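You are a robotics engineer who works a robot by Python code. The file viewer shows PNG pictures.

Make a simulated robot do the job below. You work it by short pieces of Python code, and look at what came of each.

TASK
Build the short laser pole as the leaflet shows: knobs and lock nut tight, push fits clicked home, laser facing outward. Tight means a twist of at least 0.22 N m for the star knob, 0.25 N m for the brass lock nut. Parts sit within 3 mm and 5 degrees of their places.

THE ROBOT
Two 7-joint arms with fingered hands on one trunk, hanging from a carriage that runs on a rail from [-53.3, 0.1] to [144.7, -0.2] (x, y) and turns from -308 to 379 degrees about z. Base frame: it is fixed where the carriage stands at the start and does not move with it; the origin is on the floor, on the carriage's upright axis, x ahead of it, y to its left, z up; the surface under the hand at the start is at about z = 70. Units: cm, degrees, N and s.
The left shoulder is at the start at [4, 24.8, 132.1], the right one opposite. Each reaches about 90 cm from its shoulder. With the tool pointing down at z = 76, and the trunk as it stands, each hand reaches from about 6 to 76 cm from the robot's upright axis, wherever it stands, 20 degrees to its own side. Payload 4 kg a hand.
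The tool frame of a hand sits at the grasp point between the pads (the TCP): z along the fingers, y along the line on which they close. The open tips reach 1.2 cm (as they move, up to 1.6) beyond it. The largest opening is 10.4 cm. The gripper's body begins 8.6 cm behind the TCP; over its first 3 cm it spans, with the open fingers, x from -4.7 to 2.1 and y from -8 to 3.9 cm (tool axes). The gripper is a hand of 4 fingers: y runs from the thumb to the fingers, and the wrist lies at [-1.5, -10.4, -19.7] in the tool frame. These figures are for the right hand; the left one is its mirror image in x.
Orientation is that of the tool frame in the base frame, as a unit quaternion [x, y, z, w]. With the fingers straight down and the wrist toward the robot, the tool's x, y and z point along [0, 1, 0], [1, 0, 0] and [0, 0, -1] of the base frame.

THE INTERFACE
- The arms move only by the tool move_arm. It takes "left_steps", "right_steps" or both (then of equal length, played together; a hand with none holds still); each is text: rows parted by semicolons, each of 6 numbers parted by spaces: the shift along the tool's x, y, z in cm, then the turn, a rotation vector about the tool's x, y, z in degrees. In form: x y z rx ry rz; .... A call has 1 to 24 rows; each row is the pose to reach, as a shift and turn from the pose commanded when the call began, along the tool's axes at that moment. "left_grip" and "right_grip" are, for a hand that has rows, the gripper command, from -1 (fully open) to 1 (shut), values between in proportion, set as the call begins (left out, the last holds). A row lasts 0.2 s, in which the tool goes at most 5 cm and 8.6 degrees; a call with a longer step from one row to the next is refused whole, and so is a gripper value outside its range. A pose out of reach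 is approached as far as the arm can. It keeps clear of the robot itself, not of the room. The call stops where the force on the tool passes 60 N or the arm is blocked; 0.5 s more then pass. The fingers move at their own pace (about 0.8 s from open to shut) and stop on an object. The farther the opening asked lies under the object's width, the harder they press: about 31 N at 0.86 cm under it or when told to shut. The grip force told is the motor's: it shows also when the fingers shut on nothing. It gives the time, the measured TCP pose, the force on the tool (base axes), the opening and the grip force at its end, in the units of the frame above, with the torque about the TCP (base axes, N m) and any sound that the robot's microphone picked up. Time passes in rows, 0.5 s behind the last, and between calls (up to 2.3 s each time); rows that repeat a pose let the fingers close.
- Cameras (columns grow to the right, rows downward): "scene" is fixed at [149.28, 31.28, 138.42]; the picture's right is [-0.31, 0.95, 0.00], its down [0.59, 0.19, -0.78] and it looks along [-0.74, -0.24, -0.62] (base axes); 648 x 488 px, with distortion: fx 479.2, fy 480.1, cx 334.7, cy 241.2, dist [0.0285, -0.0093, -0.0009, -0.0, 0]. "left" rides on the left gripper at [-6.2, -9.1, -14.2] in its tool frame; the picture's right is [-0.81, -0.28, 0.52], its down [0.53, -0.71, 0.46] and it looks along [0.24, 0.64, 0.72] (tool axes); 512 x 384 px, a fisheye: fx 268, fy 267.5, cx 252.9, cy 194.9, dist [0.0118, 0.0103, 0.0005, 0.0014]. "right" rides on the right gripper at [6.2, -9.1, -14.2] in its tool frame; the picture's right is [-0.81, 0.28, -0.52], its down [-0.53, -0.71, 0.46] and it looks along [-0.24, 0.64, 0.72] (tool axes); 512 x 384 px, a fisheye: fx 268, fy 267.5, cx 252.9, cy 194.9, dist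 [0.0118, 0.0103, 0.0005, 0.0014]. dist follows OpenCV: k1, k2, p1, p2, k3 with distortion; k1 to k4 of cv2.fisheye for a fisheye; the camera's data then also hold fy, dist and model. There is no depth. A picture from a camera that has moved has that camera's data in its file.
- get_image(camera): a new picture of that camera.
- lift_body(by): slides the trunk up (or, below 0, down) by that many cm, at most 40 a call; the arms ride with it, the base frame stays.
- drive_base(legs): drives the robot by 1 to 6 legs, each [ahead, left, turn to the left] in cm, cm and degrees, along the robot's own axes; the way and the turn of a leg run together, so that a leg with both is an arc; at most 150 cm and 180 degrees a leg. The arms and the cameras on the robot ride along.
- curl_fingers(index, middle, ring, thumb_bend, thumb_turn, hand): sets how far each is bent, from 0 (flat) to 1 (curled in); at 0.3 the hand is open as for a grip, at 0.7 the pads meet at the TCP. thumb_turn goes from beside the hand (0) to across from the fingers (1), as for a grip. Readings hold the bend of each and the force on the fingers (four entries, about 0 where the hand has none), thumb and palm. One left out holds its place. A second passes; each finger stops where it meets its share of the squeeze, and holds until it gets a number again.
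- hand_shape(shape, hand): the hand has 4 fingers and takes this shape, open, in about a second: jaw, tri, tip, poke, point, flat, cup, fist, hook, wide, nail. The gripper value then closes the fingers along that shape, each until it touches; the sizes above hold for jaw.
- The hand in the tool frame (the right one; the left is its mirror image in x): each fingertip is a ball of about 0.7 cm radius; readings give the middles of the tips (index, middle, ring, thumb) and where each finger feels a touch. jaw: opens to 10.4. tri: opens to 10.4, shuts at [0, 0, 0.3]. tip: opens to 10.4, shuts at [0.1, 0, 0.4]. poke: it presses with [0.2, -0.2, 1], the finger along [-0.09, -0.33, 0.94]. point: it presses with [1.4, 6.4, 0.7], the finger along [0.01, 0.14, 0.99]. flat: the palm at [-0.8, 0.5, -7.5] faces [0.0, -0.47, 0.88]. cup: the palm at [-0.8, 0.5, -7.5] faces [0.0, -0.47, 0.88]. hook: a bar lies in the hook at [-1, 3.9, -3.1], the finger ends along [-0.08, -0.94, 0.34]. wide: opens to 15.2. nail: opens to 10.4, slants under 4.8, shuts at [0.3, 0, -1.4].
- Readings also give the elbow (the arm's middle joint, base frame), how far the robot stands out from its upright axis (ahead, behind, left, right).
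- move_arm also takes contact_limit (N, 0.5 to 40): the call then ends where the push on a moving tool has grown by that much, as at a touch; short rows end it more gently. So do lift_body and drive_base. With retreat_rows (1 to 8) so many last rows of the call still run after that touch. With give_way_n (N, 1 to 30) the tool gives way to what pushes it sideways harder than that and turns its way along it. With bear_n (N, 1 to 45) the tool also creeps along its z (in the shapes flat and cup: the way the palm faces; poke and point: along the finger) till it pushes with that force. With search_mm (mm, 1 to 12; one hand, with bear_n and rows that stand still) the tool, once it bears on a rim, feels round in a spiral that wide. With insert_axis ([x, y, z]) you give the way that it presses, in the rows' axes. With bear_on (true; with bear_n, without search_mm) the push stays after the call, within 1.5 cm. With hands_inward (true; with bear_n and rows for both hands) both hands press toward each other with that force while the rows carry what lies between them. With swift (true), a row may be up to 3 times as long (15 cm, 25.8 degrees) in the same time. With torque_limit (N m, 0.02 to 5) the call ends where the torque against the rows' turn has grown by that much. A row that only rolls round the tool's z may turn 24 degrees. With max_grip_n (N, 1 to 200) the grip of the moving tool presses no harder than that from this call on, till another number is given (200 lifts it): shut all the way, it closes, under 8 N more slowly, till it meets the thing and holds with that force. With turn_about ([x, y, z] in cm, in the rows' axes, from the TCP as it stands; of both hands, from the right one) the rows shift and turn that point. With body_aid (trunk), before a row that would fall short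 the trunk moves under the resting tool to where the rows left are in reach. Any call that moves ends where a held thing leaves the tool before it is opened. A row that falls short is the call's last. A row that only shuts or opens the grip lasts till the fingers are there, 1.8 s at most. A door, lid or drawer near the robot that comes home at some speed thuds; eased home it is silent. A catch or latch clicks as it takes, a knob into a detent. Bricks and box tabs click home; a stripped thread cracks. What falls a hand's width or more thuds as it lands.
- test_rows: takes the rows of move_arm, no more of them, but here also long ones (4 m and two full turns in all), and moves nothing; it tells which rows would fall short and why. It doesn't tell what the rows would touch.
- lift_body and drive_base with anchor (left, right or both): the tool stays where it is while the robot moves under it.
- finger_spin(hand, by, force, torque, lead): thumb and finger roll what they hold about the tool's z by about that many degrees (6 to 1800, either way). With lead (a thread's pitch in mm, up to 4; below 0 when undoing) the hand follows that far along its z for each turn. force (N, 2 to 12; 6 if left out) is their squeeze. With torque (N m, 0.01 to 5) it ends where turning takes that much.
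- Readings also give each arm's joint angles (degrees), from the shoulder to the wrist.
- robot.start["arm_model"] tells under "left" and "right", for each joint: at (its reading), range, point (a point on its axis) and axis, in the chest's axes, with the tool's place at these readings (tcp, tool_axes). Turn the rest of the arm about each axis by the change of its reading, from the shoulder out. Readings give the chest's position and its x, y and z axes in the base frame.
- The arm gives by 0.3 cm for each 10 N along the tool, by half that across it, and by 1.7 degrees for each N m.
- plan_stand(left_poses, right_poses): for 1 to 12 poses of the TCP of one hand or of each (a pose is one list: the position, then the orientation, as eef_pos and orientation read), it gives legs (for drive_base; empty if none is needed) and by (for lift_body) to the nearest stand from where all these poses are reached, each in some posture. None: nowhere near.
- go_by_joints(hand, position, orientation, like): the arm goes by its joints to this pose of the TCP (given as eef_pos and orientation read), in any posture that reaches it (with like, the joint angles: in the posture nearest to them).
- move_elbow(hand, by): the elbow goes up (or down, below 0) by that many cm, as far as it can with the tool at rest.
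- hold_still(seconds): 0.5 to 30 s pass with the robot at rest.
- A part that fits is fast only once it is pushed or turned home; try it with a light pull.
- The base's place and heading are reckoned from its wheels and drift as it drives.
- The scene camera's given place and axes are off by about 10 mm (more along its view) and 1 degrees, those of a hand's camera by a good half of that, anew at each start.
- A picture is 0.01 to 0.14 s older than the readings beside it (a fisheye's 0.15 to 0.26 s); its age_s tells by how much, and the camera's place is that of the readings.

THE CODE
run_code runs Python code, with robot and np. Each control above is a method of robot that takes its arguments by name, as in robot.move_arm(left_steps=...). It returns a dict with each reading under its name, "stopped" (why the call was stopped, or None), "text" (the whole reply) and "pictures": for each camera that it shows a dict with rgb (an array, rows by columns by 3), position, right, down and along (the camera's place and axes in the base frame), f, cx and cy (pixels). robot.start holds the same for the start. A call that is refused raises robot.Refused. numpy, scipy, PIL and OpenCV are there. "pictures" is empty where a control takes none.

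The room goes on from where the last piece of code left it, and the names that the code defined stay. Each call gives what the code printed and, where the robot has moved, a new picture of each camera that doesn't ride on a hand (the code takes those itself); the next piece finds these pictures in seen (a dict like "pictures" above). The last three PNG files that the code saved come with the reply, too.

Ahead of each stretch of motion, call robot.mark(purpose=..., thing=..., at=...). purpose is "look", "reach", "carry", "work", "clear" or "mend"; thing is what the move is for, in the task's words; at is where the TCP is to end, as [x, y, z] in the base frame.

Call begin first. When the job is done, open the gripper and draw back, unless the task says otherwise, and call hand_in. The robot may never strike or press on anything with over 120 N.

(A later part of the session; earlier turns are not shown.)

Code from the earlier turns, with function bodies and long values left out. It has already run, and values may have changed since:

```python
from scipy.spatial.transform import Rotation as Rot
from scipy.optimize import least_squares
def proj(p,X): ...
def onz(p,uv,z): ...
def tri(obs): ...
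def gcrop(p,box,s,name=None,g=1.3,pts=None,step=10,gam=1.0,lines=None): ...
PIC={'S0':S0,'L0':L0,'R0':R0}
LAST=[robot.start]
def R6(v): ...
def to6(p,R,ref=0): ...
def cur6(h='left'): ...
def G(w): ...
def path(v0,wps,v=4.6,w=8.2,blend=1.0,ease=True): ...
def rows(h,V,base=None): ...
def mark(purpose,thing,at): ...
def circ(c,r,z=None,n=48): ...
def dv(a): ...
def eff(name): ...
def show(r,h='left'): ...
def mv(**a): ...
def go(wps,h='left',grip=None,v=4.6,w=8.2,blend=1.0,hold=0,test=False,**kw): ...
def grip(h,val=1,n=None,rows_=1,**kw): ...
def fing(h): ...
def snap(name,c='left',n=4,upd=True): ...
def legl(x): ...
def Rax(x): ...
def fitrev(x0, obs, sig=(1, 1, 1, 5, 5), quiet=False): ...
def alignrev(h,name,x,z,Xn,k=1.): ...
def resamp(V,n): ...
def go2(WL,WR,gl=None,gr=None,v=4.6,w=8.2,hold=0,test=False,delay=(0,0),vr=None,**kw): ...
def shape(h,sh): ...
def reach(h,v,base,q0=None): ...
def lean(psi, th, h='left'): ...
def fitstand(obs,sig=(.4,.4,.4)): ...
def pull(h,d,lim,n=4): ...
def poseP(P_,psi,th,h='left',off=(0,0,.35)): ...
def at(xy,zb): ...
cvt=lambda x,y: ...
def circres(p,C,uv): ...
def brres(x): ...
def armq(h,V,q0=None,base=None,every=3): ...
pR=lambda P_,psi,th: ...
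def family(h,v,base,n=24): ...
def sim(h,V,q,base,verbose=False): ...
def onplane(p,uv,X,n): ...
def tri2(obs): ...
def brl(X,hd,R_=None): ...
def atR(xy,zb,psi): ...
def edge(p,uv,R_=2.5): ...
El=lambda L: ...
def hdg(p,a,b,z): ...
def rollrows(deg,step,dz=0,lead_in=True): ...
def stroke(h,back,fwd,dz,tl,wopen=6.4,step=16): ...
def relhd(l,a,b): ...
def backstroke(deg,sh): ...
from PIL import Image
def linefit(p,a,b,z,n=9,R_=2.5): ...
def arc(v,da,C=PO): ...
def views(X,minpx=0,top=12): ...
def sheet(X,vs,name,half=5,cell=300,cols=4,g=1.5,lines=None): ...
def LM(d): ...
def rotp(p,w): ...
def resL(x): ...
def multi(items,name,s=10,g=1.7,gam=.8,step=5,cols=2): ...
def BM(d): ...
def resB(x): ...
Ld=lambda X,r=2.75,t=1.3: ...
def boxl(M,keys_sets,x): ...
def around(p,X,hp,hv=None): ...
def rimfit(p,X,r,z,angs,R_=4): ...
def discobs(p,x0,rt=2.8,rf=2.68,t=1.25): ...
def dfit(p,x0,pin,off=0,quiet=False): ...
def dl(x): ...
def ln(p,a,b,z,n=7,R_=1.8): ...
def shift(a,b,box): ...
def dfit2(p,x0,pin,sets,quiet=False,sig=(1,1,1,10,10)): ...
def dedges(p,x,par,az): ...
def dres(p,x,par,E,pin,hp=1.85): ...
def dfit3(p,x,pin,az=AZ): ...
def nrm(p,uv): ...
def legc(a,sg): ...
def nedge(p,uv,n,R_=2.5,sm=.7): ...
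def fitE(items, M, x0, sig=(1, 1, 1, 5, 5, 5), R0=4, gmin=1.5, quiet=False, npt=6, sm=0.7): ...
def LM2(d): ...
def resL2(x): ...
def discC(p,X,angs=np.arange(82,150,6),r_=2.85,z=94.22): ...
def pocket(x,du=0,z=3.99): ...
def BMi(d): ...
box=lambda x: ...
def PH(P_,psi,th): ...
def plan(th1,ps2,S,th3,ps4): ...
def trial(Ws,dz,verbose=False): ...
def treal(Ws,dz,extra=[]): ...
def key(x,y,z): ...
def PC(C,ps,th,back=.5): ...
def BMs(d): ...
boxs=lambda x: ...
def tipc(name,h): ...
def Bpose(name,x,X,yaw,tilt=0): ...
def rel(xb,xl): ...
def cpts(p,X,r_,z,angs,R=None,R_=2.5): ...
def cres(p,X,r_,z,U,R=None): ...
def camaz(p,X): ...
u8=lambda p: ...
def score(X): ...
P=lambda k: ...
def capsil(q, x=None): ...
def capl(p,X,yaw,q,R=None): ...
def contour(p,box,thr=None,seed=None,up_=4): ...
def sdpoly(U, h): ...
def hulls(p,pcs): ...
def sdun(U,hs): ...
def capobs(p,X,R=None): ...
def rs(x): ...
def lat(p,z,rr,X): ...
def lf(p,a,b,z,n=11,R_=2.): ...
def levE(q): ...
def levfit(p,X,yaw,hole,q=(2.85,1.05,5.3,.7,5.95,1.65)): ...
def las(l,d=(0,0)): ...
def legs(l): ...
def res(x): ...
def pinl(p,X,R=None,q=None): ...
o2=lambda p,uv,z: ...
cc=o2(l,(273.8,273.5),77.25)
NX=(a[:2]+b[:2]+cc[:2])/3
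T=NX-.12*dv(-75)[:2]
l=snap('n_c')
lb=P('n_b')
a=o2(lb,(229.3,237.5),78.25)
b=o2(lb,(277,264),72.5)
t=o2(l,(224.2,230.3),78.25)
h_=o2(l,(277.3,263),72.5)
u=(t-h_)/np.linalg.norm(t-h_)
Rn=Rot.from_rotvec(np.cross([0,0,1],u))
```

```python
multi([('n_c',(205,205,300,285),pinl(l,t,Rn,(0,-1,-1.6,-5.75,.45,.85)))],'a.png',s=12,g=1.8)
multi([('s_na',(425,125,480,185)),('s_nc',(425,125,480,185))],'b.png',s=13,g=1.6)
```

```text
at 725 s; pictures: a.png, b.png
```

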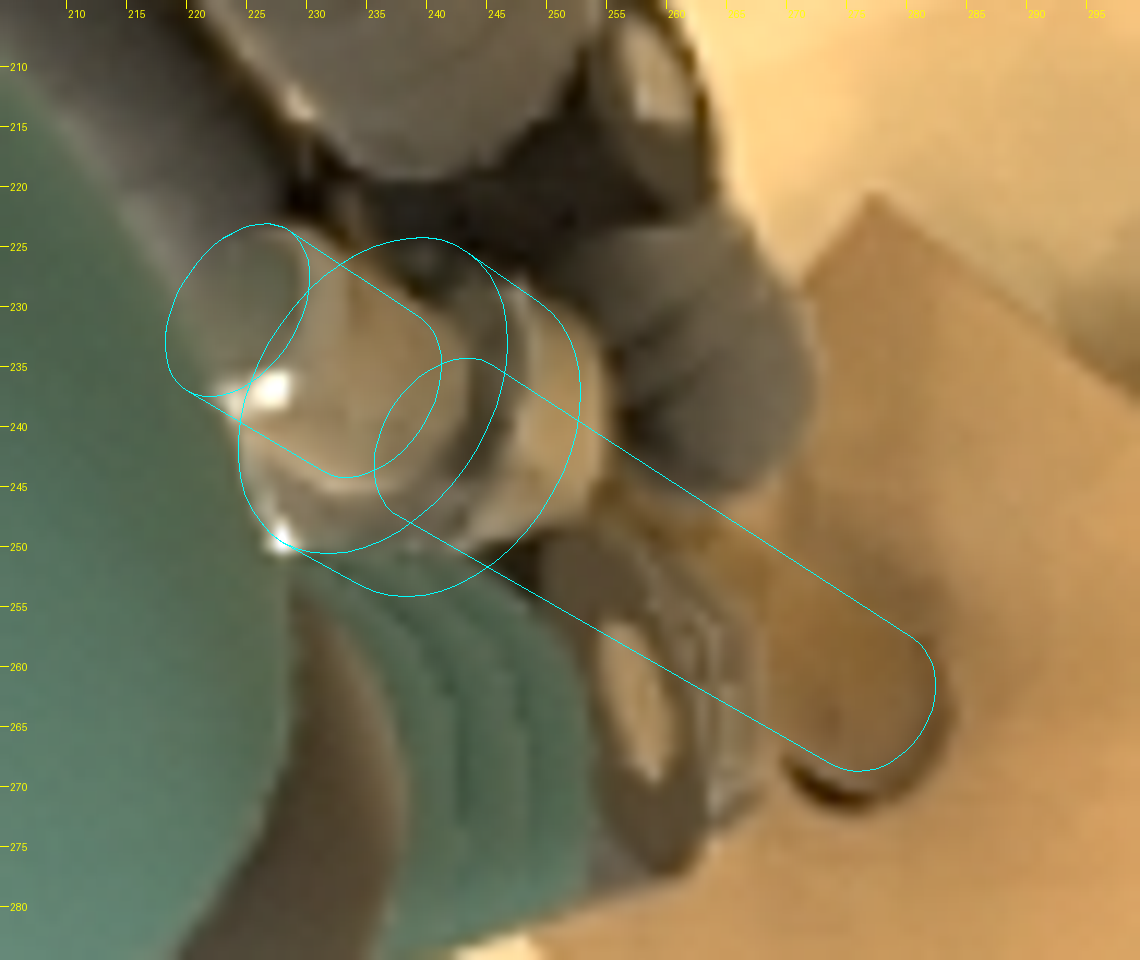

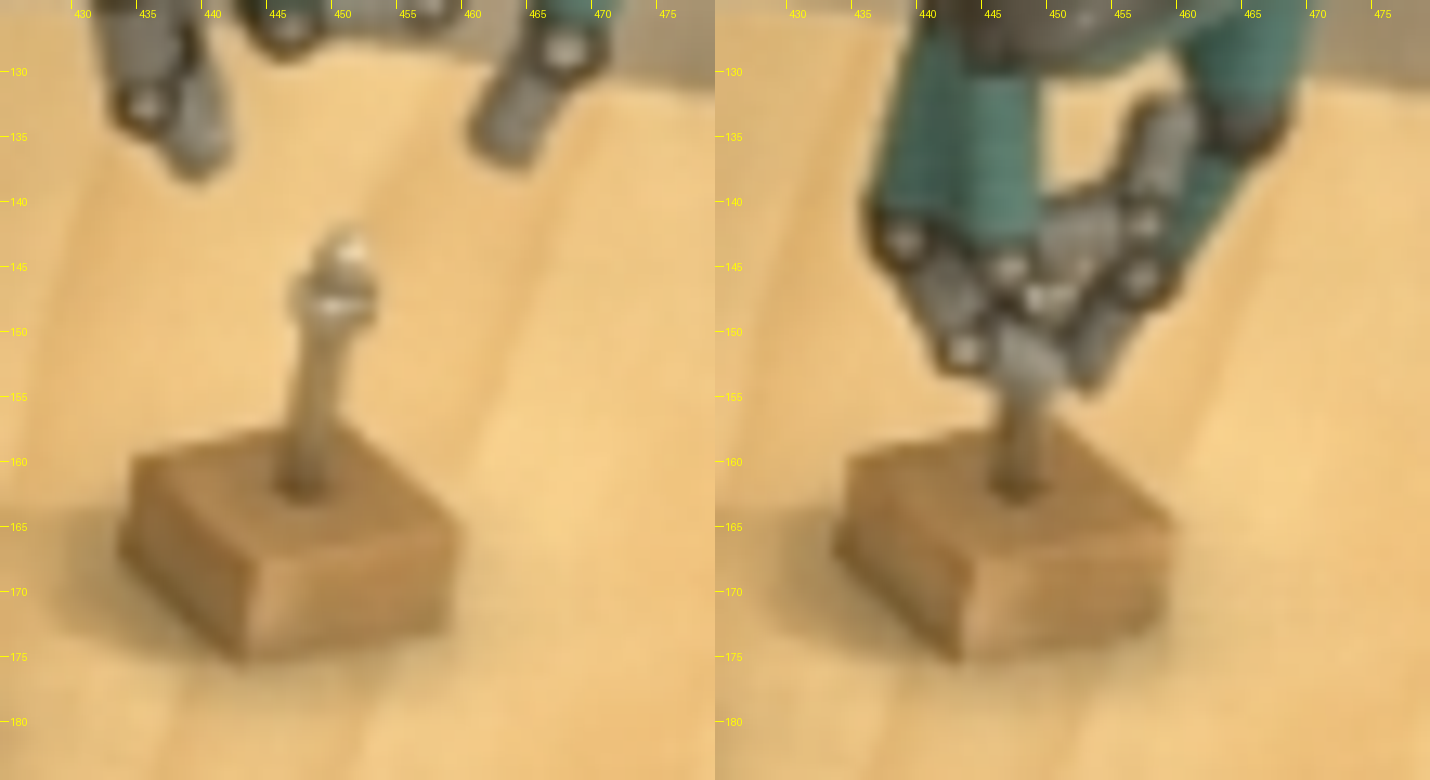

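```python
t=o2(l,(225.7,231),78.25); u=(t-h_)/np.linalg.norm(t-h_); print(u,np.degrees(np.arccos(u[2])))
c=cur6('left'); piv=np.array([28.78,25.14,71.4]); rv=np.cross(u,[0,0,1.])*.85
def tl(k,dz):
    D=Rot.from_rotvec(rv*k); return to6(piv+D.apply(c[:3]-piv)+[0,0,dz],D*R6(c),c[3])
V=[tl(.6,.1),tl(1,.5),tl(1,1.3),tl(1,2.2),tl(1,3.2),tl(1,4.2),tl(1,4.2)]; print(V[-1])
mark('carry','pin',[61.4,17.3,120.8])
r=mv(left_steps=rows('left',V)); show(r,'left'); fing('left')
l=snap('n_d'); s=snap('s_nd','scene')
multi([('n_d',(205,205,330,310))],'a.png',s=10,g=1.7)
multi([('s_nc',(425,115,480,185)),('s_nd',(425,115,480,185))],'b.png',s=12,g=1.6)
```

```text
[ 0.06 -0.07  1.  ] 5.046508380365028
[ 28.57  25.65  80.16 -74.94  -3.15  -2.8 ]
t 726.7 stop: None | est [ 28.6   25.65  80.18 -74.97  -3.13  -2.8 ] meas [ 28.69  25.65  80.28 -75.15  -2.98  -2.82] F [-0.6, 0.8, -0.9] T [0.01, 0.01, 0.04] w 0.3 gf 12.1
   tips [[-0.85, 0.97, 0.4], [1.0, 0.51, 0.22], [2.42, -0.46, -6.65], [0.03, -0.51, 0.26]] ff [9.5, 6.0, 0.1, 0.1, 8.2, 0.1] touch [[-0.58, 0.78, 0.12], [0.51, 0.53, 0.14], None, [-0.01, -0.08, 0.04]]
at 727 s; pictures: scene, a.png, b.png
```

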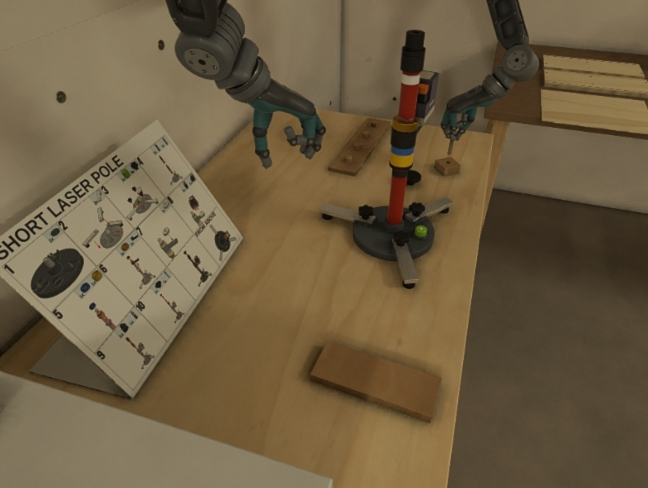

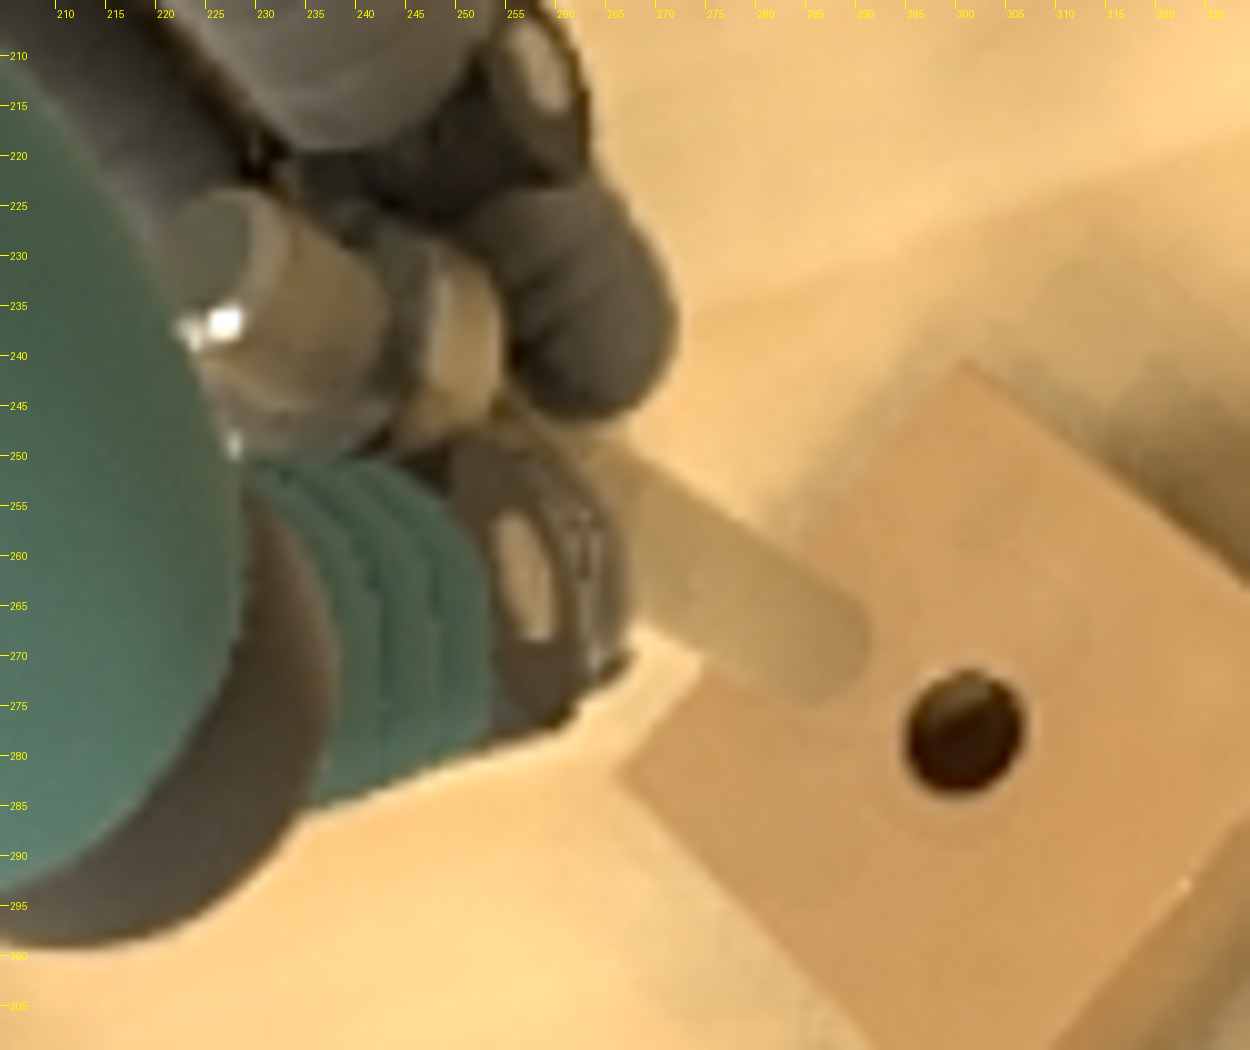

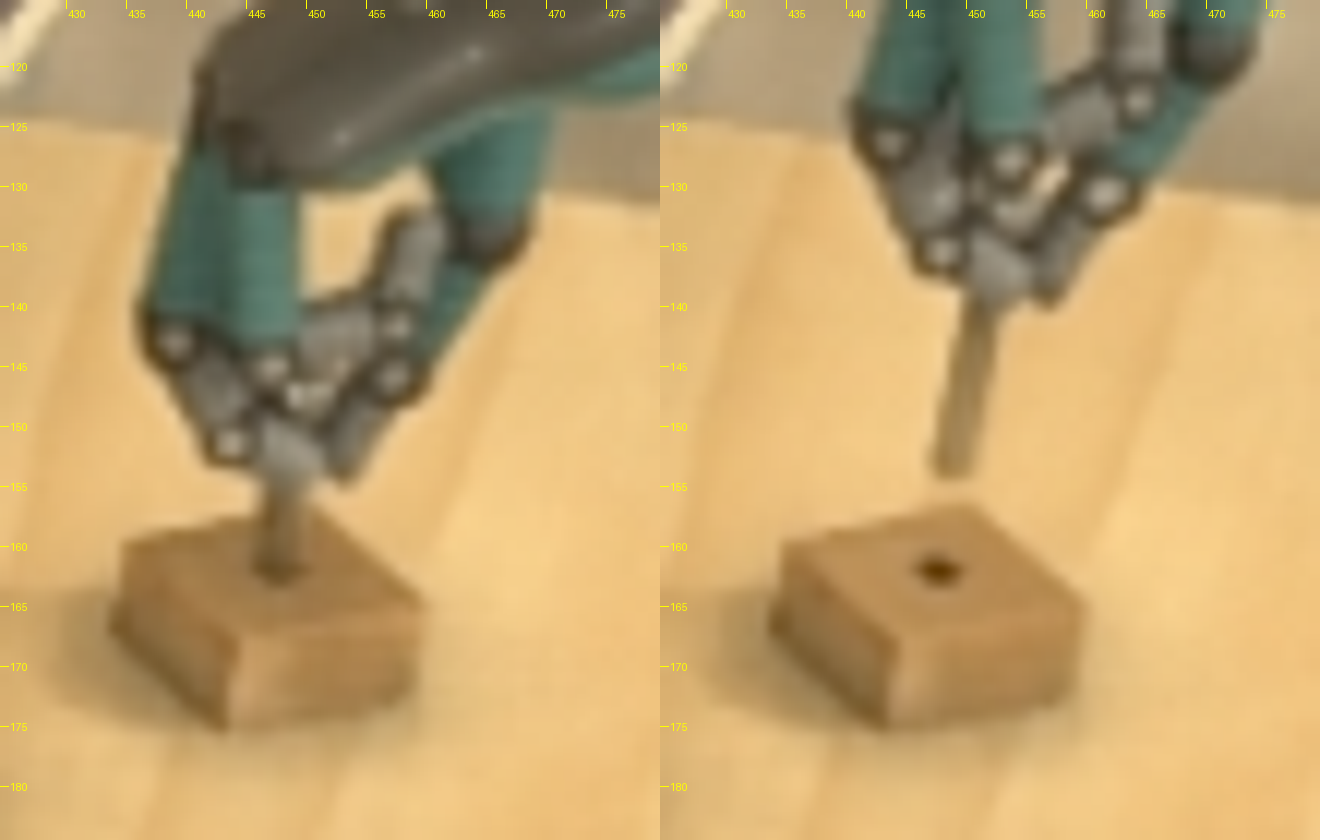

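```python
hole=o2(l,(301,278),72.5); ds=proj(s,hole)[0]-np.array([447.7,162]); print(hole,ds)
tip,e=tri([(l,(286,269.3)),(s,np.array([448.6,152.8])+ds)]); print(tip,e)
pe,Re=eff('n_d'); pc,Rc=eff('n_c'); tp=pe+Re.apply(Rc.inv().apply(t-pc)); print('top',tp,np.linalg.norm(tp-tip),(tp-tip)/np.linalg.norm(tp-tip))
tipT=Re.inv().apply(tip-pe); topT=Re.inv().apply(tp-pe); print(tipT,topT)
c=cur6('left'); ce=arc(c,-10,c[:2]); ce[:3]=np.array([61.42,17.28,115.6])-R6(ce).apply(tipT); print(ce)
mid=lambda k,X:np.r_[X,c[3:]+(ce[3:]-c[3:])*k]
W2=[mid(0,[c[0],c[1],85]),mid(.5,[43,22.5,112]),mid(.85,[54,19.5,122]),mid(1,[ce[0],ce[1],123.3]),ce]
print(path(c,W2,3.8,8.2,1.0)[-8:]); go(W2,'left',test=True)
```

```text
[28.8  25.17 72.5 ] [ 0.88 -0.03]
[28.8  25.06 75.22] [[-0.1, -1.2], [0.3, 0.2]]
top [28.76 25.09 82.5 ] 7.285761939481858 [-0.01  0.    1.  ]
[-0.12  0.31  5.  ] [ 0.09  0.75 -2.27]
[ 61.32  17.91 120.57 -84.98  -3.55  -2.22]
[[ 43.12  22.44 111.66 -80.01  -3.33  -2.51]
 [ 45.58  21.79 114.32 -80.8   -3.37  -2.46]
 [ 48.24  21.07 116.77 -81.65  -3.41  -2.41]
 [ 50.93  20.34 119.19 -82.5   -3.44  -2.36]
 [ 53.81  19.59 121.34 -83.34  -3.48  -2.31]
 [ 57.2   18.81 122.5  -84.13  -3.51  -2.26]
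 [ 60.63  18.06 122.06 -84.84  -3.55  -2.22]
 [ 61.32  17.91 120.57 -84.98  -3.55  -2.22]]
14 rows: every row is in reach
at 727 s; pictures: scene
```

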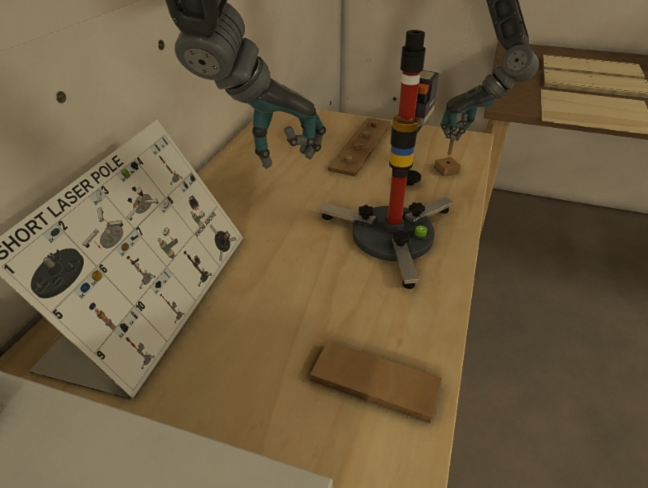

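```python
r=go(W2,'left',v=3.8,hold=3); fing('left')
l=snap('n_e'); s=snap('s_ne','scene')
multi([('n_e',(205,205,335,315))],'a.png',s=10,g=1.9)
multi([('s_ne',(390,0,445,60))],'b.png',s=14,g=1.7)
```

```text
t 731.0 stop: None | est [ 61.29  17.82 120.54 -85.04  -3.49  -2.21] meas [ 61.22  17.77 120.45 -85.16  -3.46  -2.21] F [0.12, 0.18, -0.78] T [0.0, 0.03, 0.02] w 0.08 gf 12.0
   tips [[-0.91, 0.93, 0.38], [0.92, 0.49, 0.33], [2.42, -0.46, -6.65], [-0.12, -0.39, 0.18]] ff [12.3, 8.4, 0.0, 0.0, 9.0, 0.1] touch [[-0.48, 0.83, 0.1], [0.52, 0.62, 0.28], None, [0.07, -0.06, 0.12]]
at 731 s; pictures: scene, a.png, b.png
```

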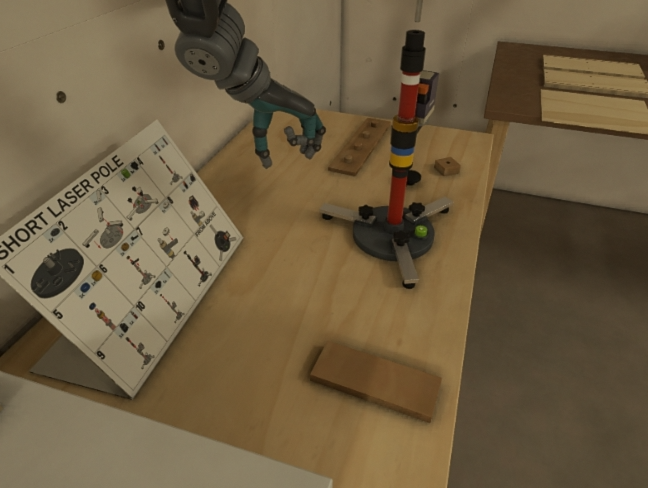

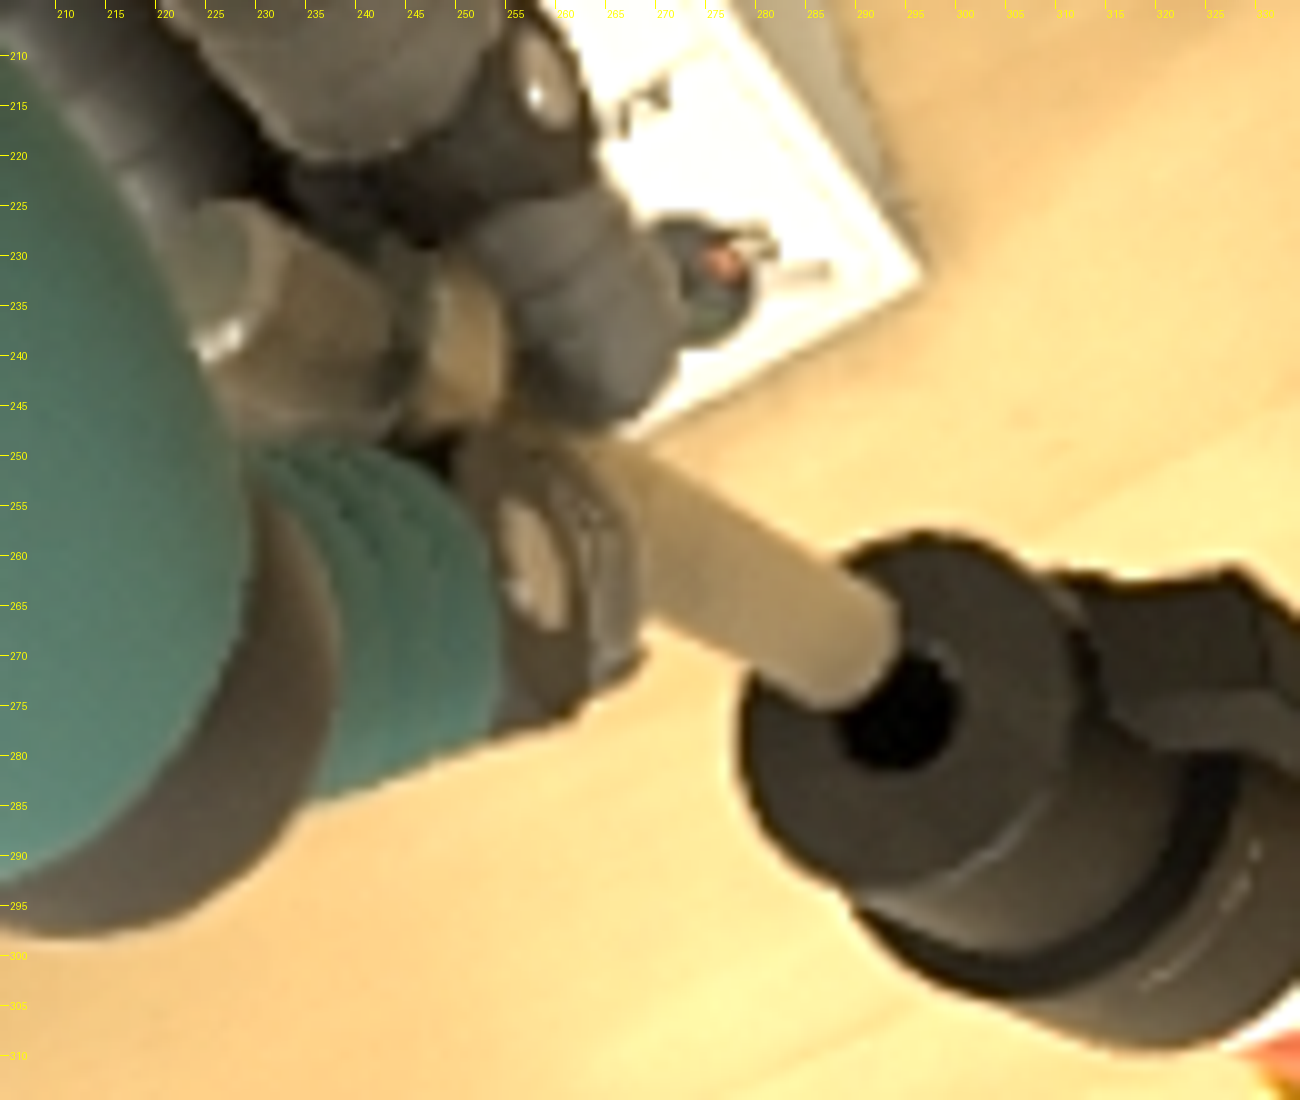

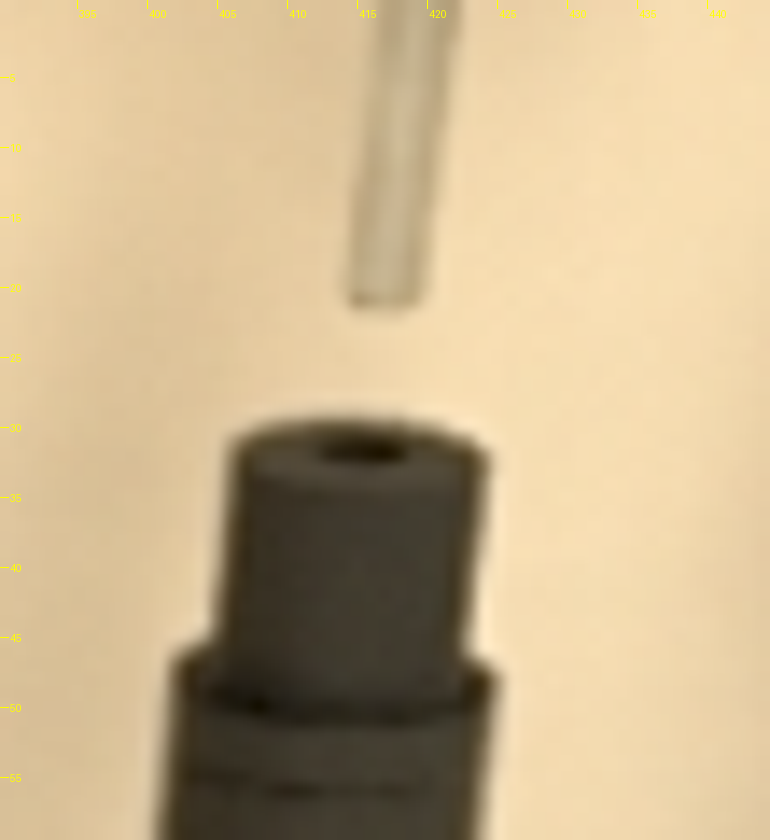

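```python
az=camaz(l,np.array([61.4,17.3,113.8]))
Uc=cpts(l,np.array([61.4,17.3,113.8]),1.5,0,np.r_[np.arange(az+70,az+131,10),np.arange(az-150,az-89,10)],R_=3)
Q=onz(l,Uc,113.8)[:,:2]; o=least_squares(lambda x:np.linalg.norm(Q-x[:2],axis=1)-x[2],[61.4,17.3,1.5],loss='soft_l1',f_scale=.02); print(o.x,o.fun.round(2))
hole=o2(l,(294.4,275.5),113.8); print('hole',hole)
ds=proj(s,hole)[0]-np.array([415.2,31.7]); print(ds, lat(s,112.7,1.5,hole),lat(s,112.3,1.5,hole),lat(s,109.5,2,hole))
ob=[]; U=[]
for a,b in(((268,249.5),(286,259.5)),((270,267),(279,271.5))):
    a=np.array(a,float);b=np.array(b,float); d=(b-a)/np.linalg.norm(b-a)
    for k in np.linspace(.1,.9,5): e=nedge(l,a+(b-a)*k,np.array([d[1],-d[0]]),2.)[0]; U.append(e); ob.append((l,('s',.48),e))
Ut=cpts(l,np.array([61.35,17.25,115.6]),.48,0,np.arange(az-75,az+76,15),R_=3.5); ob+=[(l,('c',.48,0),e) for e in Ut]
Us=[]
for v_ in(2,6,10,14,18):
    for sg in(-1,1):
        e=nedge(s,np.array([419.4-(v_)*.13+sg*2.9,v_]),np.array([1.,0]),1.8)[0]; Us.append(e); ob.append((s,('s',.48),e+ds))
ob.append((s,('p',0),np.array([416.8,20.7])+ds)); ob+=[(l,('p',7.35),(225.6,232))]*2
x=fitrev([61.35,17.25,115.55,0,0],ob,sig=(1,1,.3,5,5))
a=gcrop(l,(205,205,335,315),9,None,g=1.9,gam=.8,step=5,pts=np.r_[Uc,U,Ut],lines=pinl(l,x[:3]+Rax(x).apply([0,0,7.35]),Rax(x),(0,-1,-1.6,-7.35,.48,.85))+[proj(l,circ(hole,.52))]); b=gcrop(s,(400,0,435,45),14,None,g=1.7,pts=np.array(Us))
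im=Image.new('RGB',(1660,990)); im.paste(a,(0,0)); im.paste(b,(1170,0)); im.save('a.png')
```

```text
[61.49 17.29  1.56] [ 0.26 -0.   -0.01 -0.01  0.    0.01 -0.01  0.    0.    0.01 -0.    0.01 -0.01 -0.01]
hole [ 61.52  17.27 113.8 ]
[ 0.47 -0.23] (array([-0.07,  1.53]), array([-0.15,  0.99,  0.  ])) (array([-0.06,  1.54]), array([-0.15,  0.99,  0.  ])) (array([-0.09,  2.  ]), array([-0.15,  0.99,  0.  ]))
fit [ 61.2   17.33 115.49   0.44   1.14] sd [0.02 0.02 0.04 0.3  0.27] res px [-0.2 -0.1  0.1  0.1  0.1  0.1  0.1  0.1  0.1 -0.3 -0.5 -0.3 -0.3 -0.1 -0.   0.1  0.1 -0.  -0.2 -0.4 -0.6 -0.2  0.4  0.1  0.2  0.   0.2  0.3 -0.   0.2  0.1
  0.3 -0.2  0.   0.1  0.   0.1]
at 731 s; pictures: a.png
```

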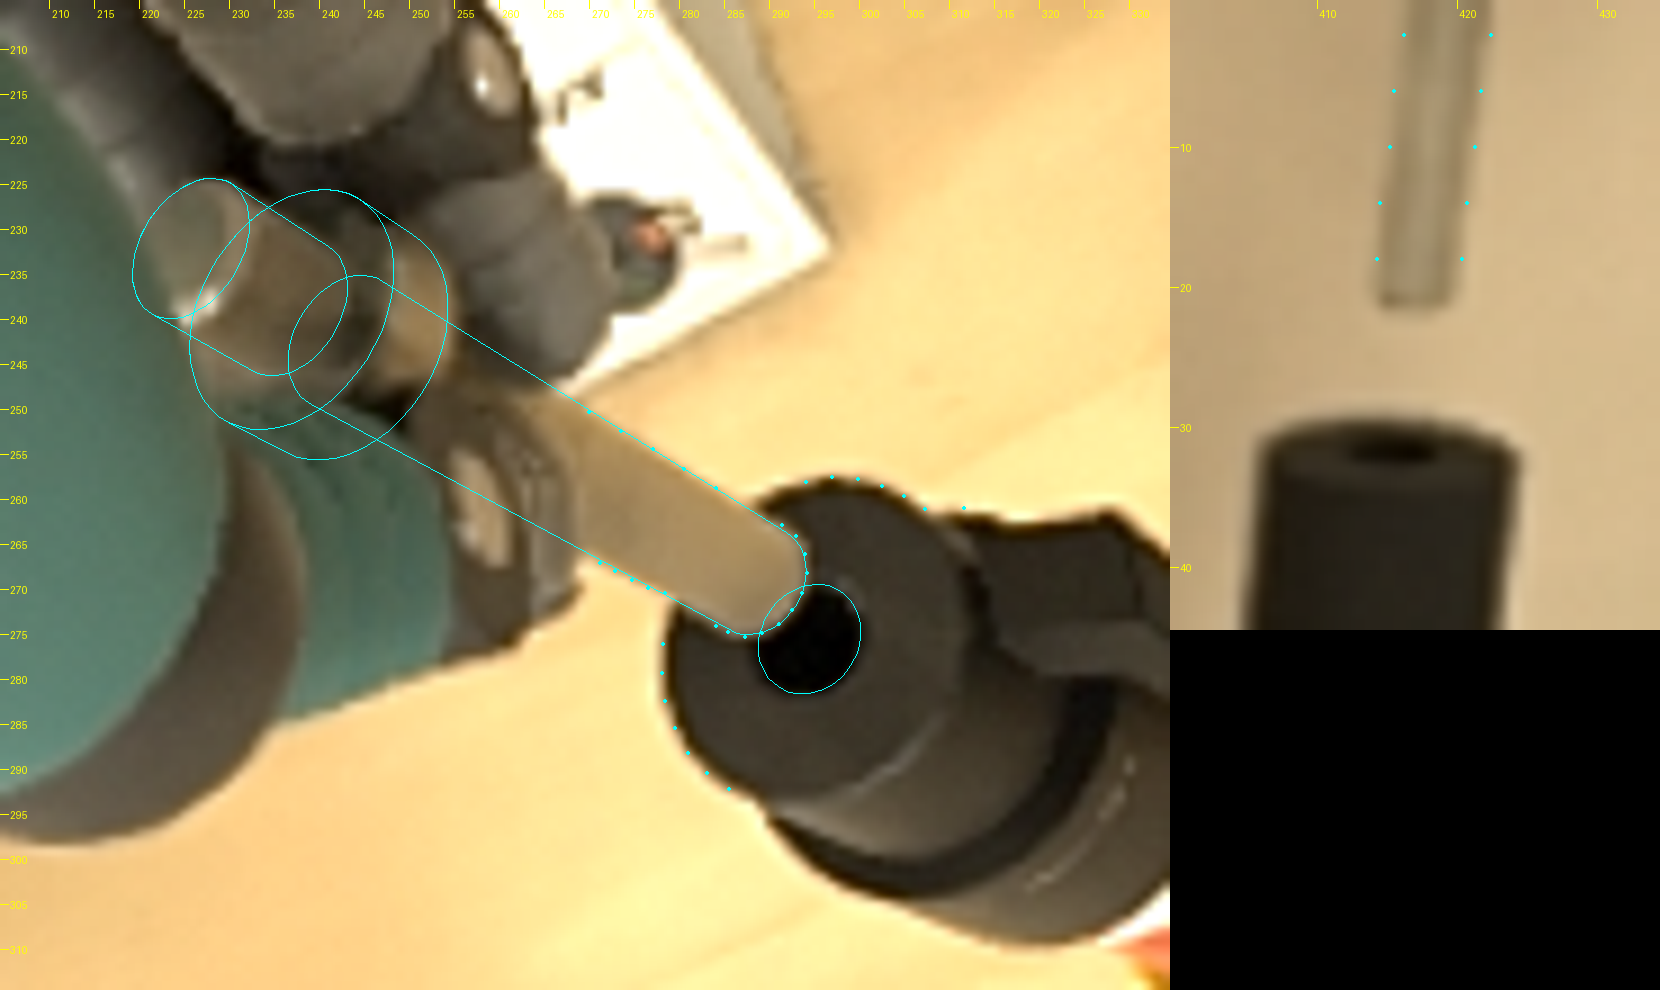

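```python
HC=np.array([61.505,17.28,113.8])
v=alignrev('left','n_e',x,0,HC+[0,0,.35],k=1.); c=cur6('left'); print(v)
mark('carry','pin',v-np.array([0,0,2.4,0,0,0]))
V=[c+(v-c)*np.array([a,a,b,a,a,a]) for a,b in((.6,.35),(1,.75),(1,1),(1,1))]
r=mv(left_steps=rows('left',V)); show(r,'left'); fing('left')
l=snap('n_f'); s=snap('s_nf','scene')
a=gcrop(l,(255,235,325,300),14,None,g=2.3,gam=.8,step=5); b=gcrop(s,(400,0,435,45),18,None,g=1.7,step=5)
im=Image.new('RGB',(1620,910)); im.paste(a,(0,0)); im.paste(b,(985,0)); im.save('a.png')
```

```text
[ 61.45  17.83 119.22 -85.08  -3.96  -3.39]
t 731.8 stop: None | est [ 61.44  17.84 119.2  -85.09  -3.98  -3.38] meas [ 61.39  17.88 119.14 -85.16  -4.1   -3.39] F [-0.7, 0.4, -0.1] T [0.0, 0.04, 0.01] w 0.08 gf 11.5
   tips [[-0.91, 0.93, 0.38], [0.92, 0.49, 0.33], [2.42, -0.46, -6.65], [-0.12, -0.39, 0.18]] ff [12.3, 8.5, 0.0, 0.0, 8.9, 0.1] touch [[-0.49, 0.75, 0.08], [0.5, 0.66, 0.24], None, [-0.03, -0.11, 0.08]]
at 732 s; pictures: scene, a.png
```

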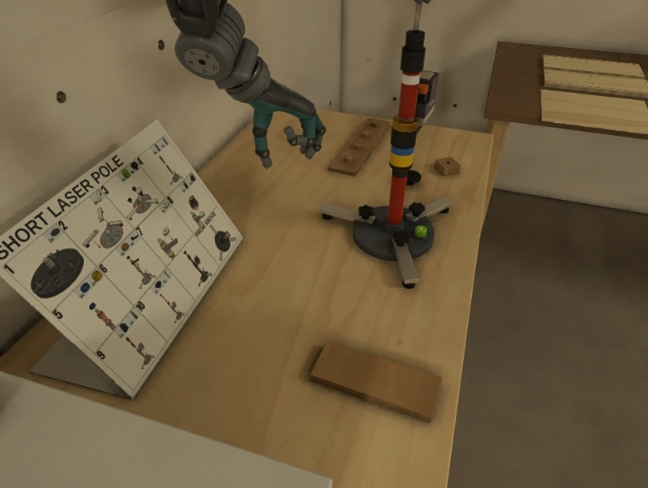

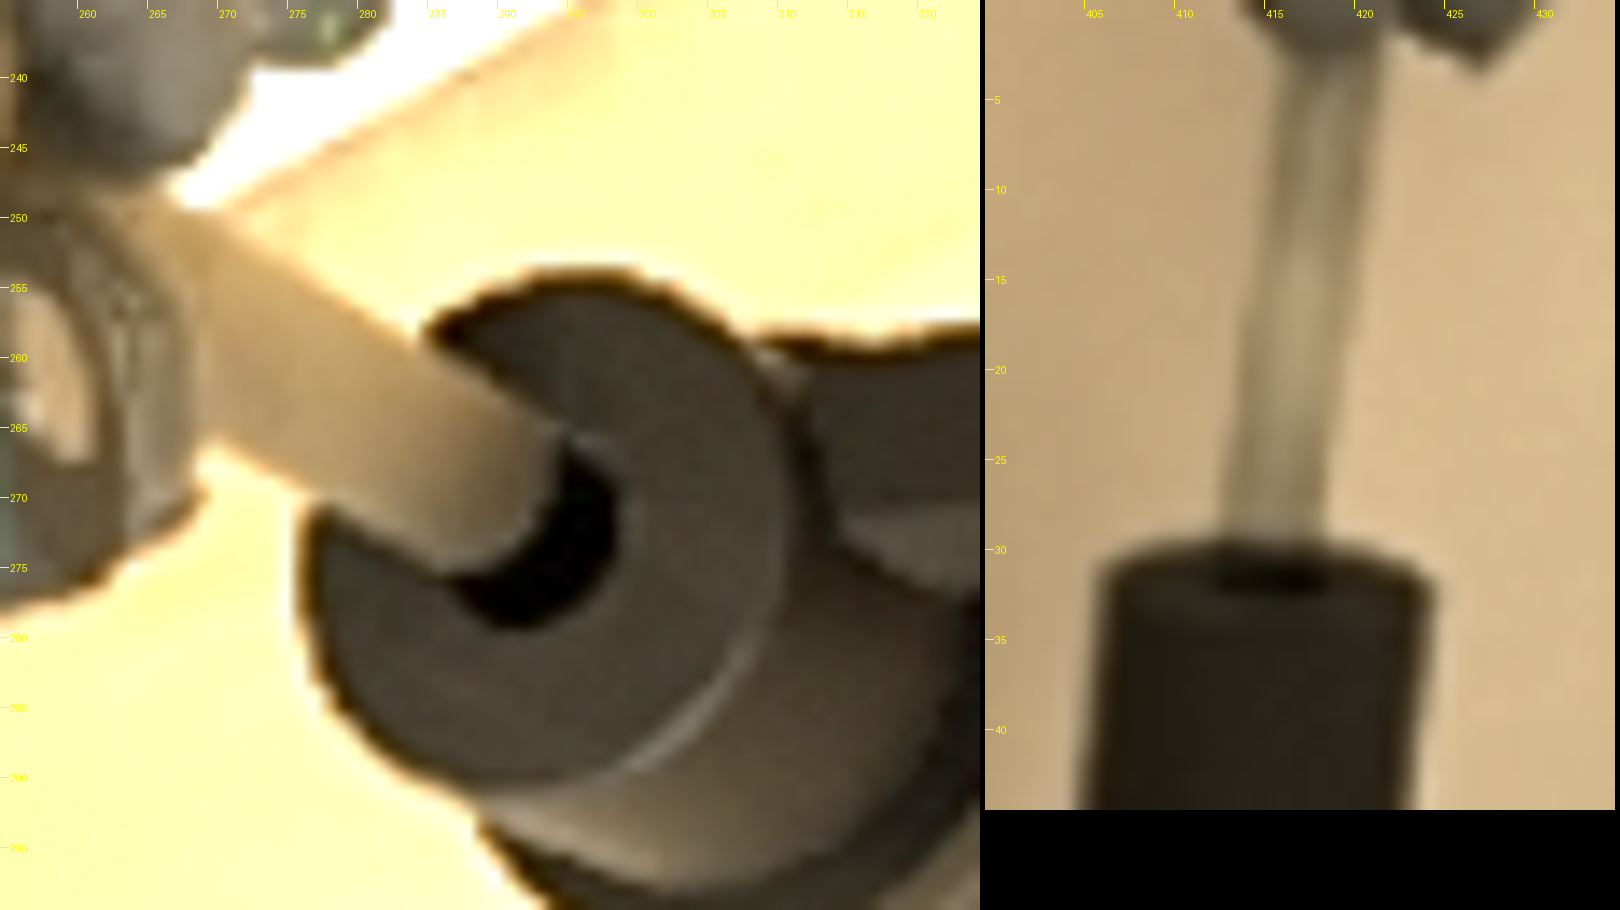

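```python
Uc=cpts(l,HC,1.55,0,np.r_[np.arange(az+80,az+131,10),np.arange(az-130,az-49,10)],R_=3)
Q=onz(l,Uc,113.8)[:,:2]; o=least_squares(lambda x:np.linalg.norm(Q-x[:2],axis=1)-x[2],[61.4,17.3,1.5],loss='soft_l1',f_scale=.02); print(o.x,o.fun.round(2))
hole=o2(l,(292.5,272.6),113.8); print('hole',hole); hole[:2]=(hole[:2]+o.x[:2])/2
ds=proj(s,hole)[0]-np.array([415.15,31.7])
ob=[]
for a,b in(((268,249.5),(286,259.5)),((270,267),(279,271.5))):
    a=np.array(a,float);b=np.array(b,float); d=(b-a)/np.linalg.norm(b-a)
    for k in np.linspace(.1,.9,5): ob.append((l,('s',.48),nedge(l,a+(b-a)*k,np.array([d[1],-d[0]]),2.)[0]))
ob+=[(l,('c',.48,0),e) for e in cpts(l,o2(l,(288.5,269.3),114.15),.48,0,np.arange(az-45,az+46,15),R_=2.5)]
for v_ in(6,10,14,18,22,26):
    for sg in(-1,1): ob.append((s,('s',.48),nedge(s,np.array([419.4-(v_)*.135+sg*2.9,v_]),np.array([1.,0]),1.8)[0]+ds))
ob+=[(l,('p',7.35),(225.6,232))]*2
x2=fitrev([61.5,17.28,114.13,0,0],ob,sig=(1,1,.06,5,5)); print(hole-x2[:3], eff('n_f')[0], eff('n_e')[0])
```

```text
[61.34 17.54  1.53] [ 0.    0.01  0.01  0.01 -0.03 -0.01  0.   -0.01  0.    0.01 -0.    0.01  0.    0.   -0.03]
hole [ 61.36  17.55 113.8 ]
fit [ 61.3   17.48 114.55  -1.34  -1.1 ] sd [0.03 0.02 0.05 0.31 0.28] res px [ 0.  -0.3 -0.1 -0.1  2.1 -0.1 -0.  -0.  -0.5  0.2 -0.  -0.   0.   0.2  0.2  0.2  0.3 -0.2  0.3 -0.3  0.3 -0.2  0.4  0.1  0.3 -0.2  0.4 -0.   0.1  0.1  0.1
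  0.1  0.1]
[ 0.05  0.07 -0.75] [ 61.4   17.86 119.23] [ 61.24  17.85 120.57]
at 732 s; pictures: none, as the robot has not moved
```

```python
xx=np.array([61.3,17.48,114.3,-.85,-.6])
v=alignrev('left','n_f',xx,0,[61.355,17.54,114.05],k=1.); c=cur6('left'); print(v-c)
mark('carry','pin',v-np.array([0,0,2.4,0,0,0]))
V=[v]+[v-np.array([0,0,d,0,0,0]) for d in(.15,.35,.6,.9,1.2,1.5,1.8,2.1,2.4)]
r=mv(left_steps=rows('left',V),contact_limit=3); show(r,'left'); fing('left')
l=snap('n_g'); s=snap('s_ng','scene')
a=gcrop(l,(210,210,325,300),9,None,g=2.3,gam=.8,step=5); b=gcrop(s,(395,0,440,55),15,None,g=1.7,step=5)
im=Image.new('RGB',(1720,830)); im.paste(a,(0,0)); im.paste(b,(1040,0)); im.save('a.png')
```

```text
[ 0.11 -0.01 -0.25 -0.    0.85  0.6 ]
t 733.1 stop: stopped in row 4 (left hand): the force on the tool changed by as much as was asked; the commanded pose now lies on the row's line, as far along as the tool got | est [ 61.62  17.9  118.81 -85.28  -3.08  -3.11] meas [ 61.62  17.9  118.81 -85.28  -3.08  -3.11] F [0.0, 0.4, 0.5] T [-0.01, 0.01, 0.01] w 0.16 gf 10.1
    {'stopped in row 4 (left hand)': "the force on the tool changed by as much as was asked; the commanded pose now lies on the row's line, as far along as the tool got"}
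   tips [[-0.91, 0.8, 0.47], [0.9, 0.58, 0.36], [2.42, -0.46, -6.65], [0.06, -0.54, 0.21]] ff [9.8, 6.1, 0.0, 0.0, 7.4, 0.0] touch [[-0.52, 0.73, 0.09], [0.54, 0.55, 0.2], None, [0.02, 0.05, 0.07]]
at 733 s; pictures: scene, a.png
```

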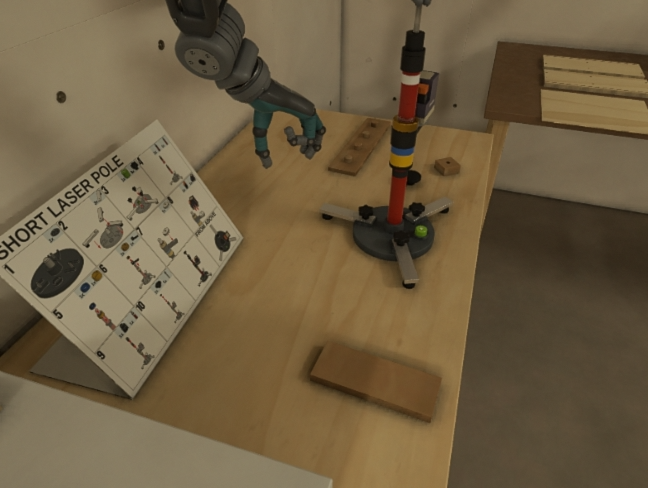

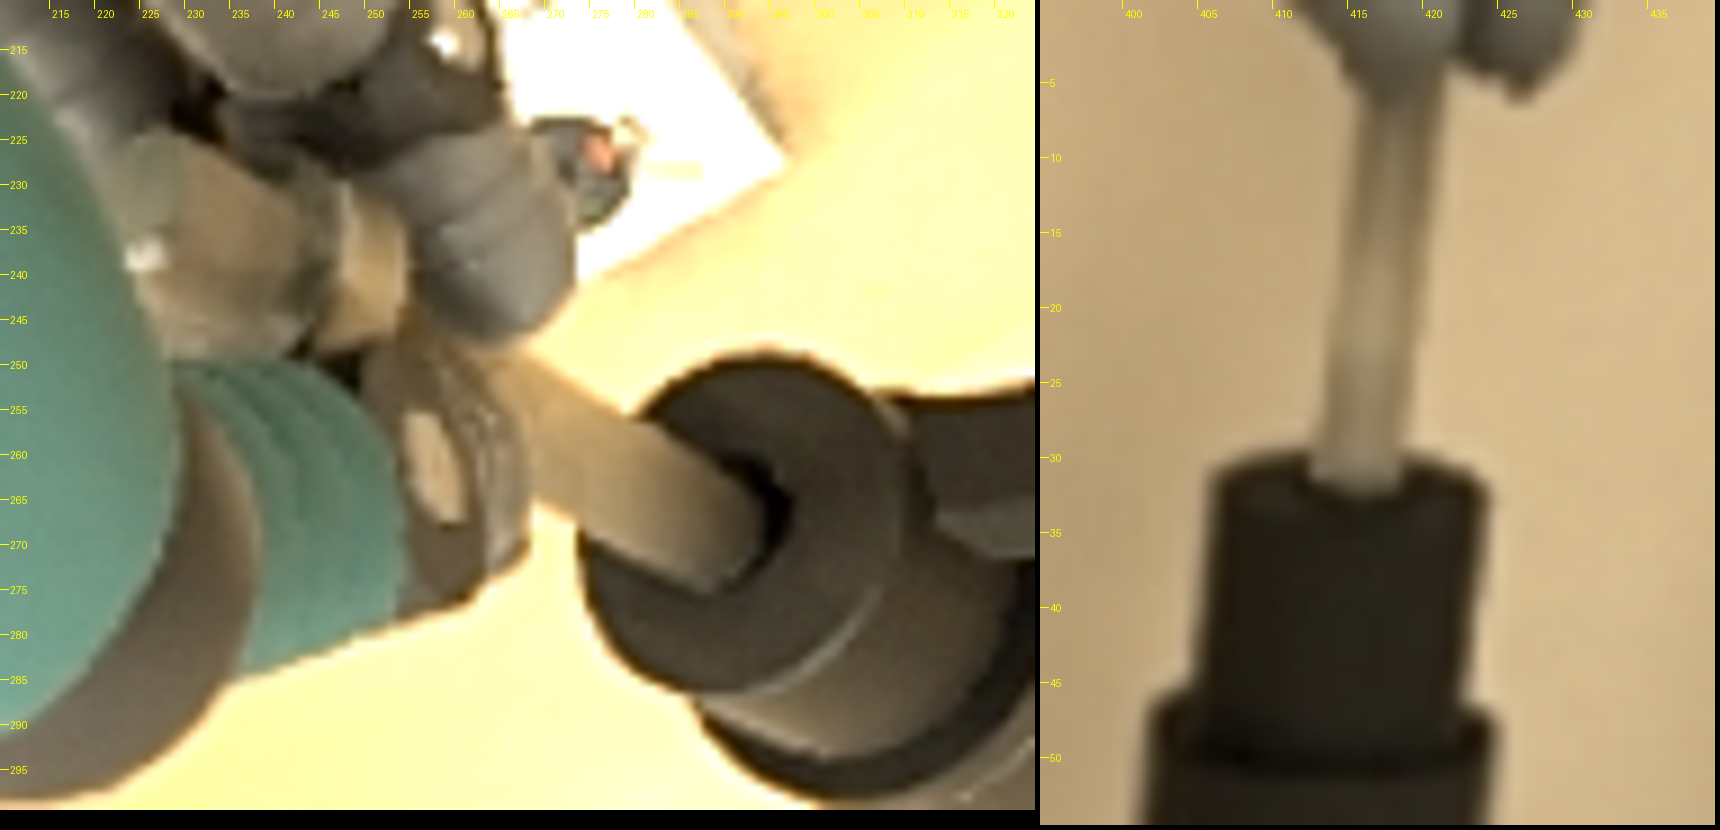

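```python
l=snap('n_g2',upd=False); s=snap('s_ng2','scene'); print(shift(PIC['n_g'],PIC['n_g2'],(270,245,310,290)), LAST[0]['t'])
l=P('n_g')
h0=o2(l,(291.2,267.4),113.8)
Uc=cpts(l,h0,1.55,0,np.r_[np.arange(az+70,az+131,10),np.arange(az-130,az-49,10)],R_=3)
Q=onz(l,Uc,113.8)[:,:2]; o=least_squares(lambda x:np.linalg.norm(Q-x[:2],axis=1)-x[2],[*h0[:2],1.5],loss='soft_l1',f_scale=.02); print(h0,o.x,o.fun.round(2)); hole=np.r_[o.x[:2],113.8]
ds=proj(s,hole)[0]-np.array([415.15,31.7])
ob=[];U=[]
for a,b in(((268,249),(286,259.3)),((274,268),(286,274.8))):
    a=np.array(a,float);b=np.array(b,float); d=(b-a)/np.linalg.norm(b-a)
    for k in np.linspace(.1,.9,5): U.append(nedge(l,a+(b-a)*k,np.array([d[1],-d[0]]),2.)[0]); ob.append((l,('s',.48),U[-1]))
Ut=cpts(l,o2(l,(289,269.7),113.9),.48,0,np.arange(az-45,az+46,15),R_=2.5); ob+=[(l,('c',.48,0),e) for e in Ut]
for v_ in(9,13,17,21,25):
    for sg in(-1,1): ob.append((s,('s',.48),nedge(s,np.array([419.6-(v_)*.13+sg*2.9,v_]),np.array([1.,0]),1.8)[0]+ds))
ob+=[(l,('p',7.25),(224.3,231.3))]*2
x3=fitrev([*hole[:2],113.95,0,0],ob,sig=(1,1,.04,5,5)); print('hole-tip',hole-x3[:3], eff('n_g')[0],cur6('left'))
gcrop(l,(262,240,318,295),16,'a.png',g=2.6,gam=.8,step=5,pts=np.r_[Uc,U,Ut],lines=[proj(l,circ(hole,.52)),proj(l,circ(x3[:3],.48))])
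```

```text
[-0.01 -0.  ] 733.1
[ 61.3   17.43 113.8 ] [61.32 17.41  1.54] [ 0.04  0.01 -0.    0.   -0.   -0.01 -0.01 -0.   -0.    0.01  0.01  0.01  0.01 -0.   -0.03 -0.03]
fit [ 61.45  17.53 114.02   1.12   0.73] sd [0.02 0.02 0.04 0.29 0.28] res px [-0.   0.1  0.1  2.   0.2  0.   0.2  0.3  0.2  0.1  0.1  0.1  0.   0.   0.1  0.1  0.2 -0.4  0.4 -0.3  0.2 -0.3  0.3  0.2  0.3  0.   0.2  0.1  0.1  0.1  0.1]
hole-tip [-0.14 -0.12 -0.22] [ 61.54  17.91 118.81] [ 61.54  17.91 118.81 -85.22  -3.14  -3.13]
at 733 s; pictures: a.png
```

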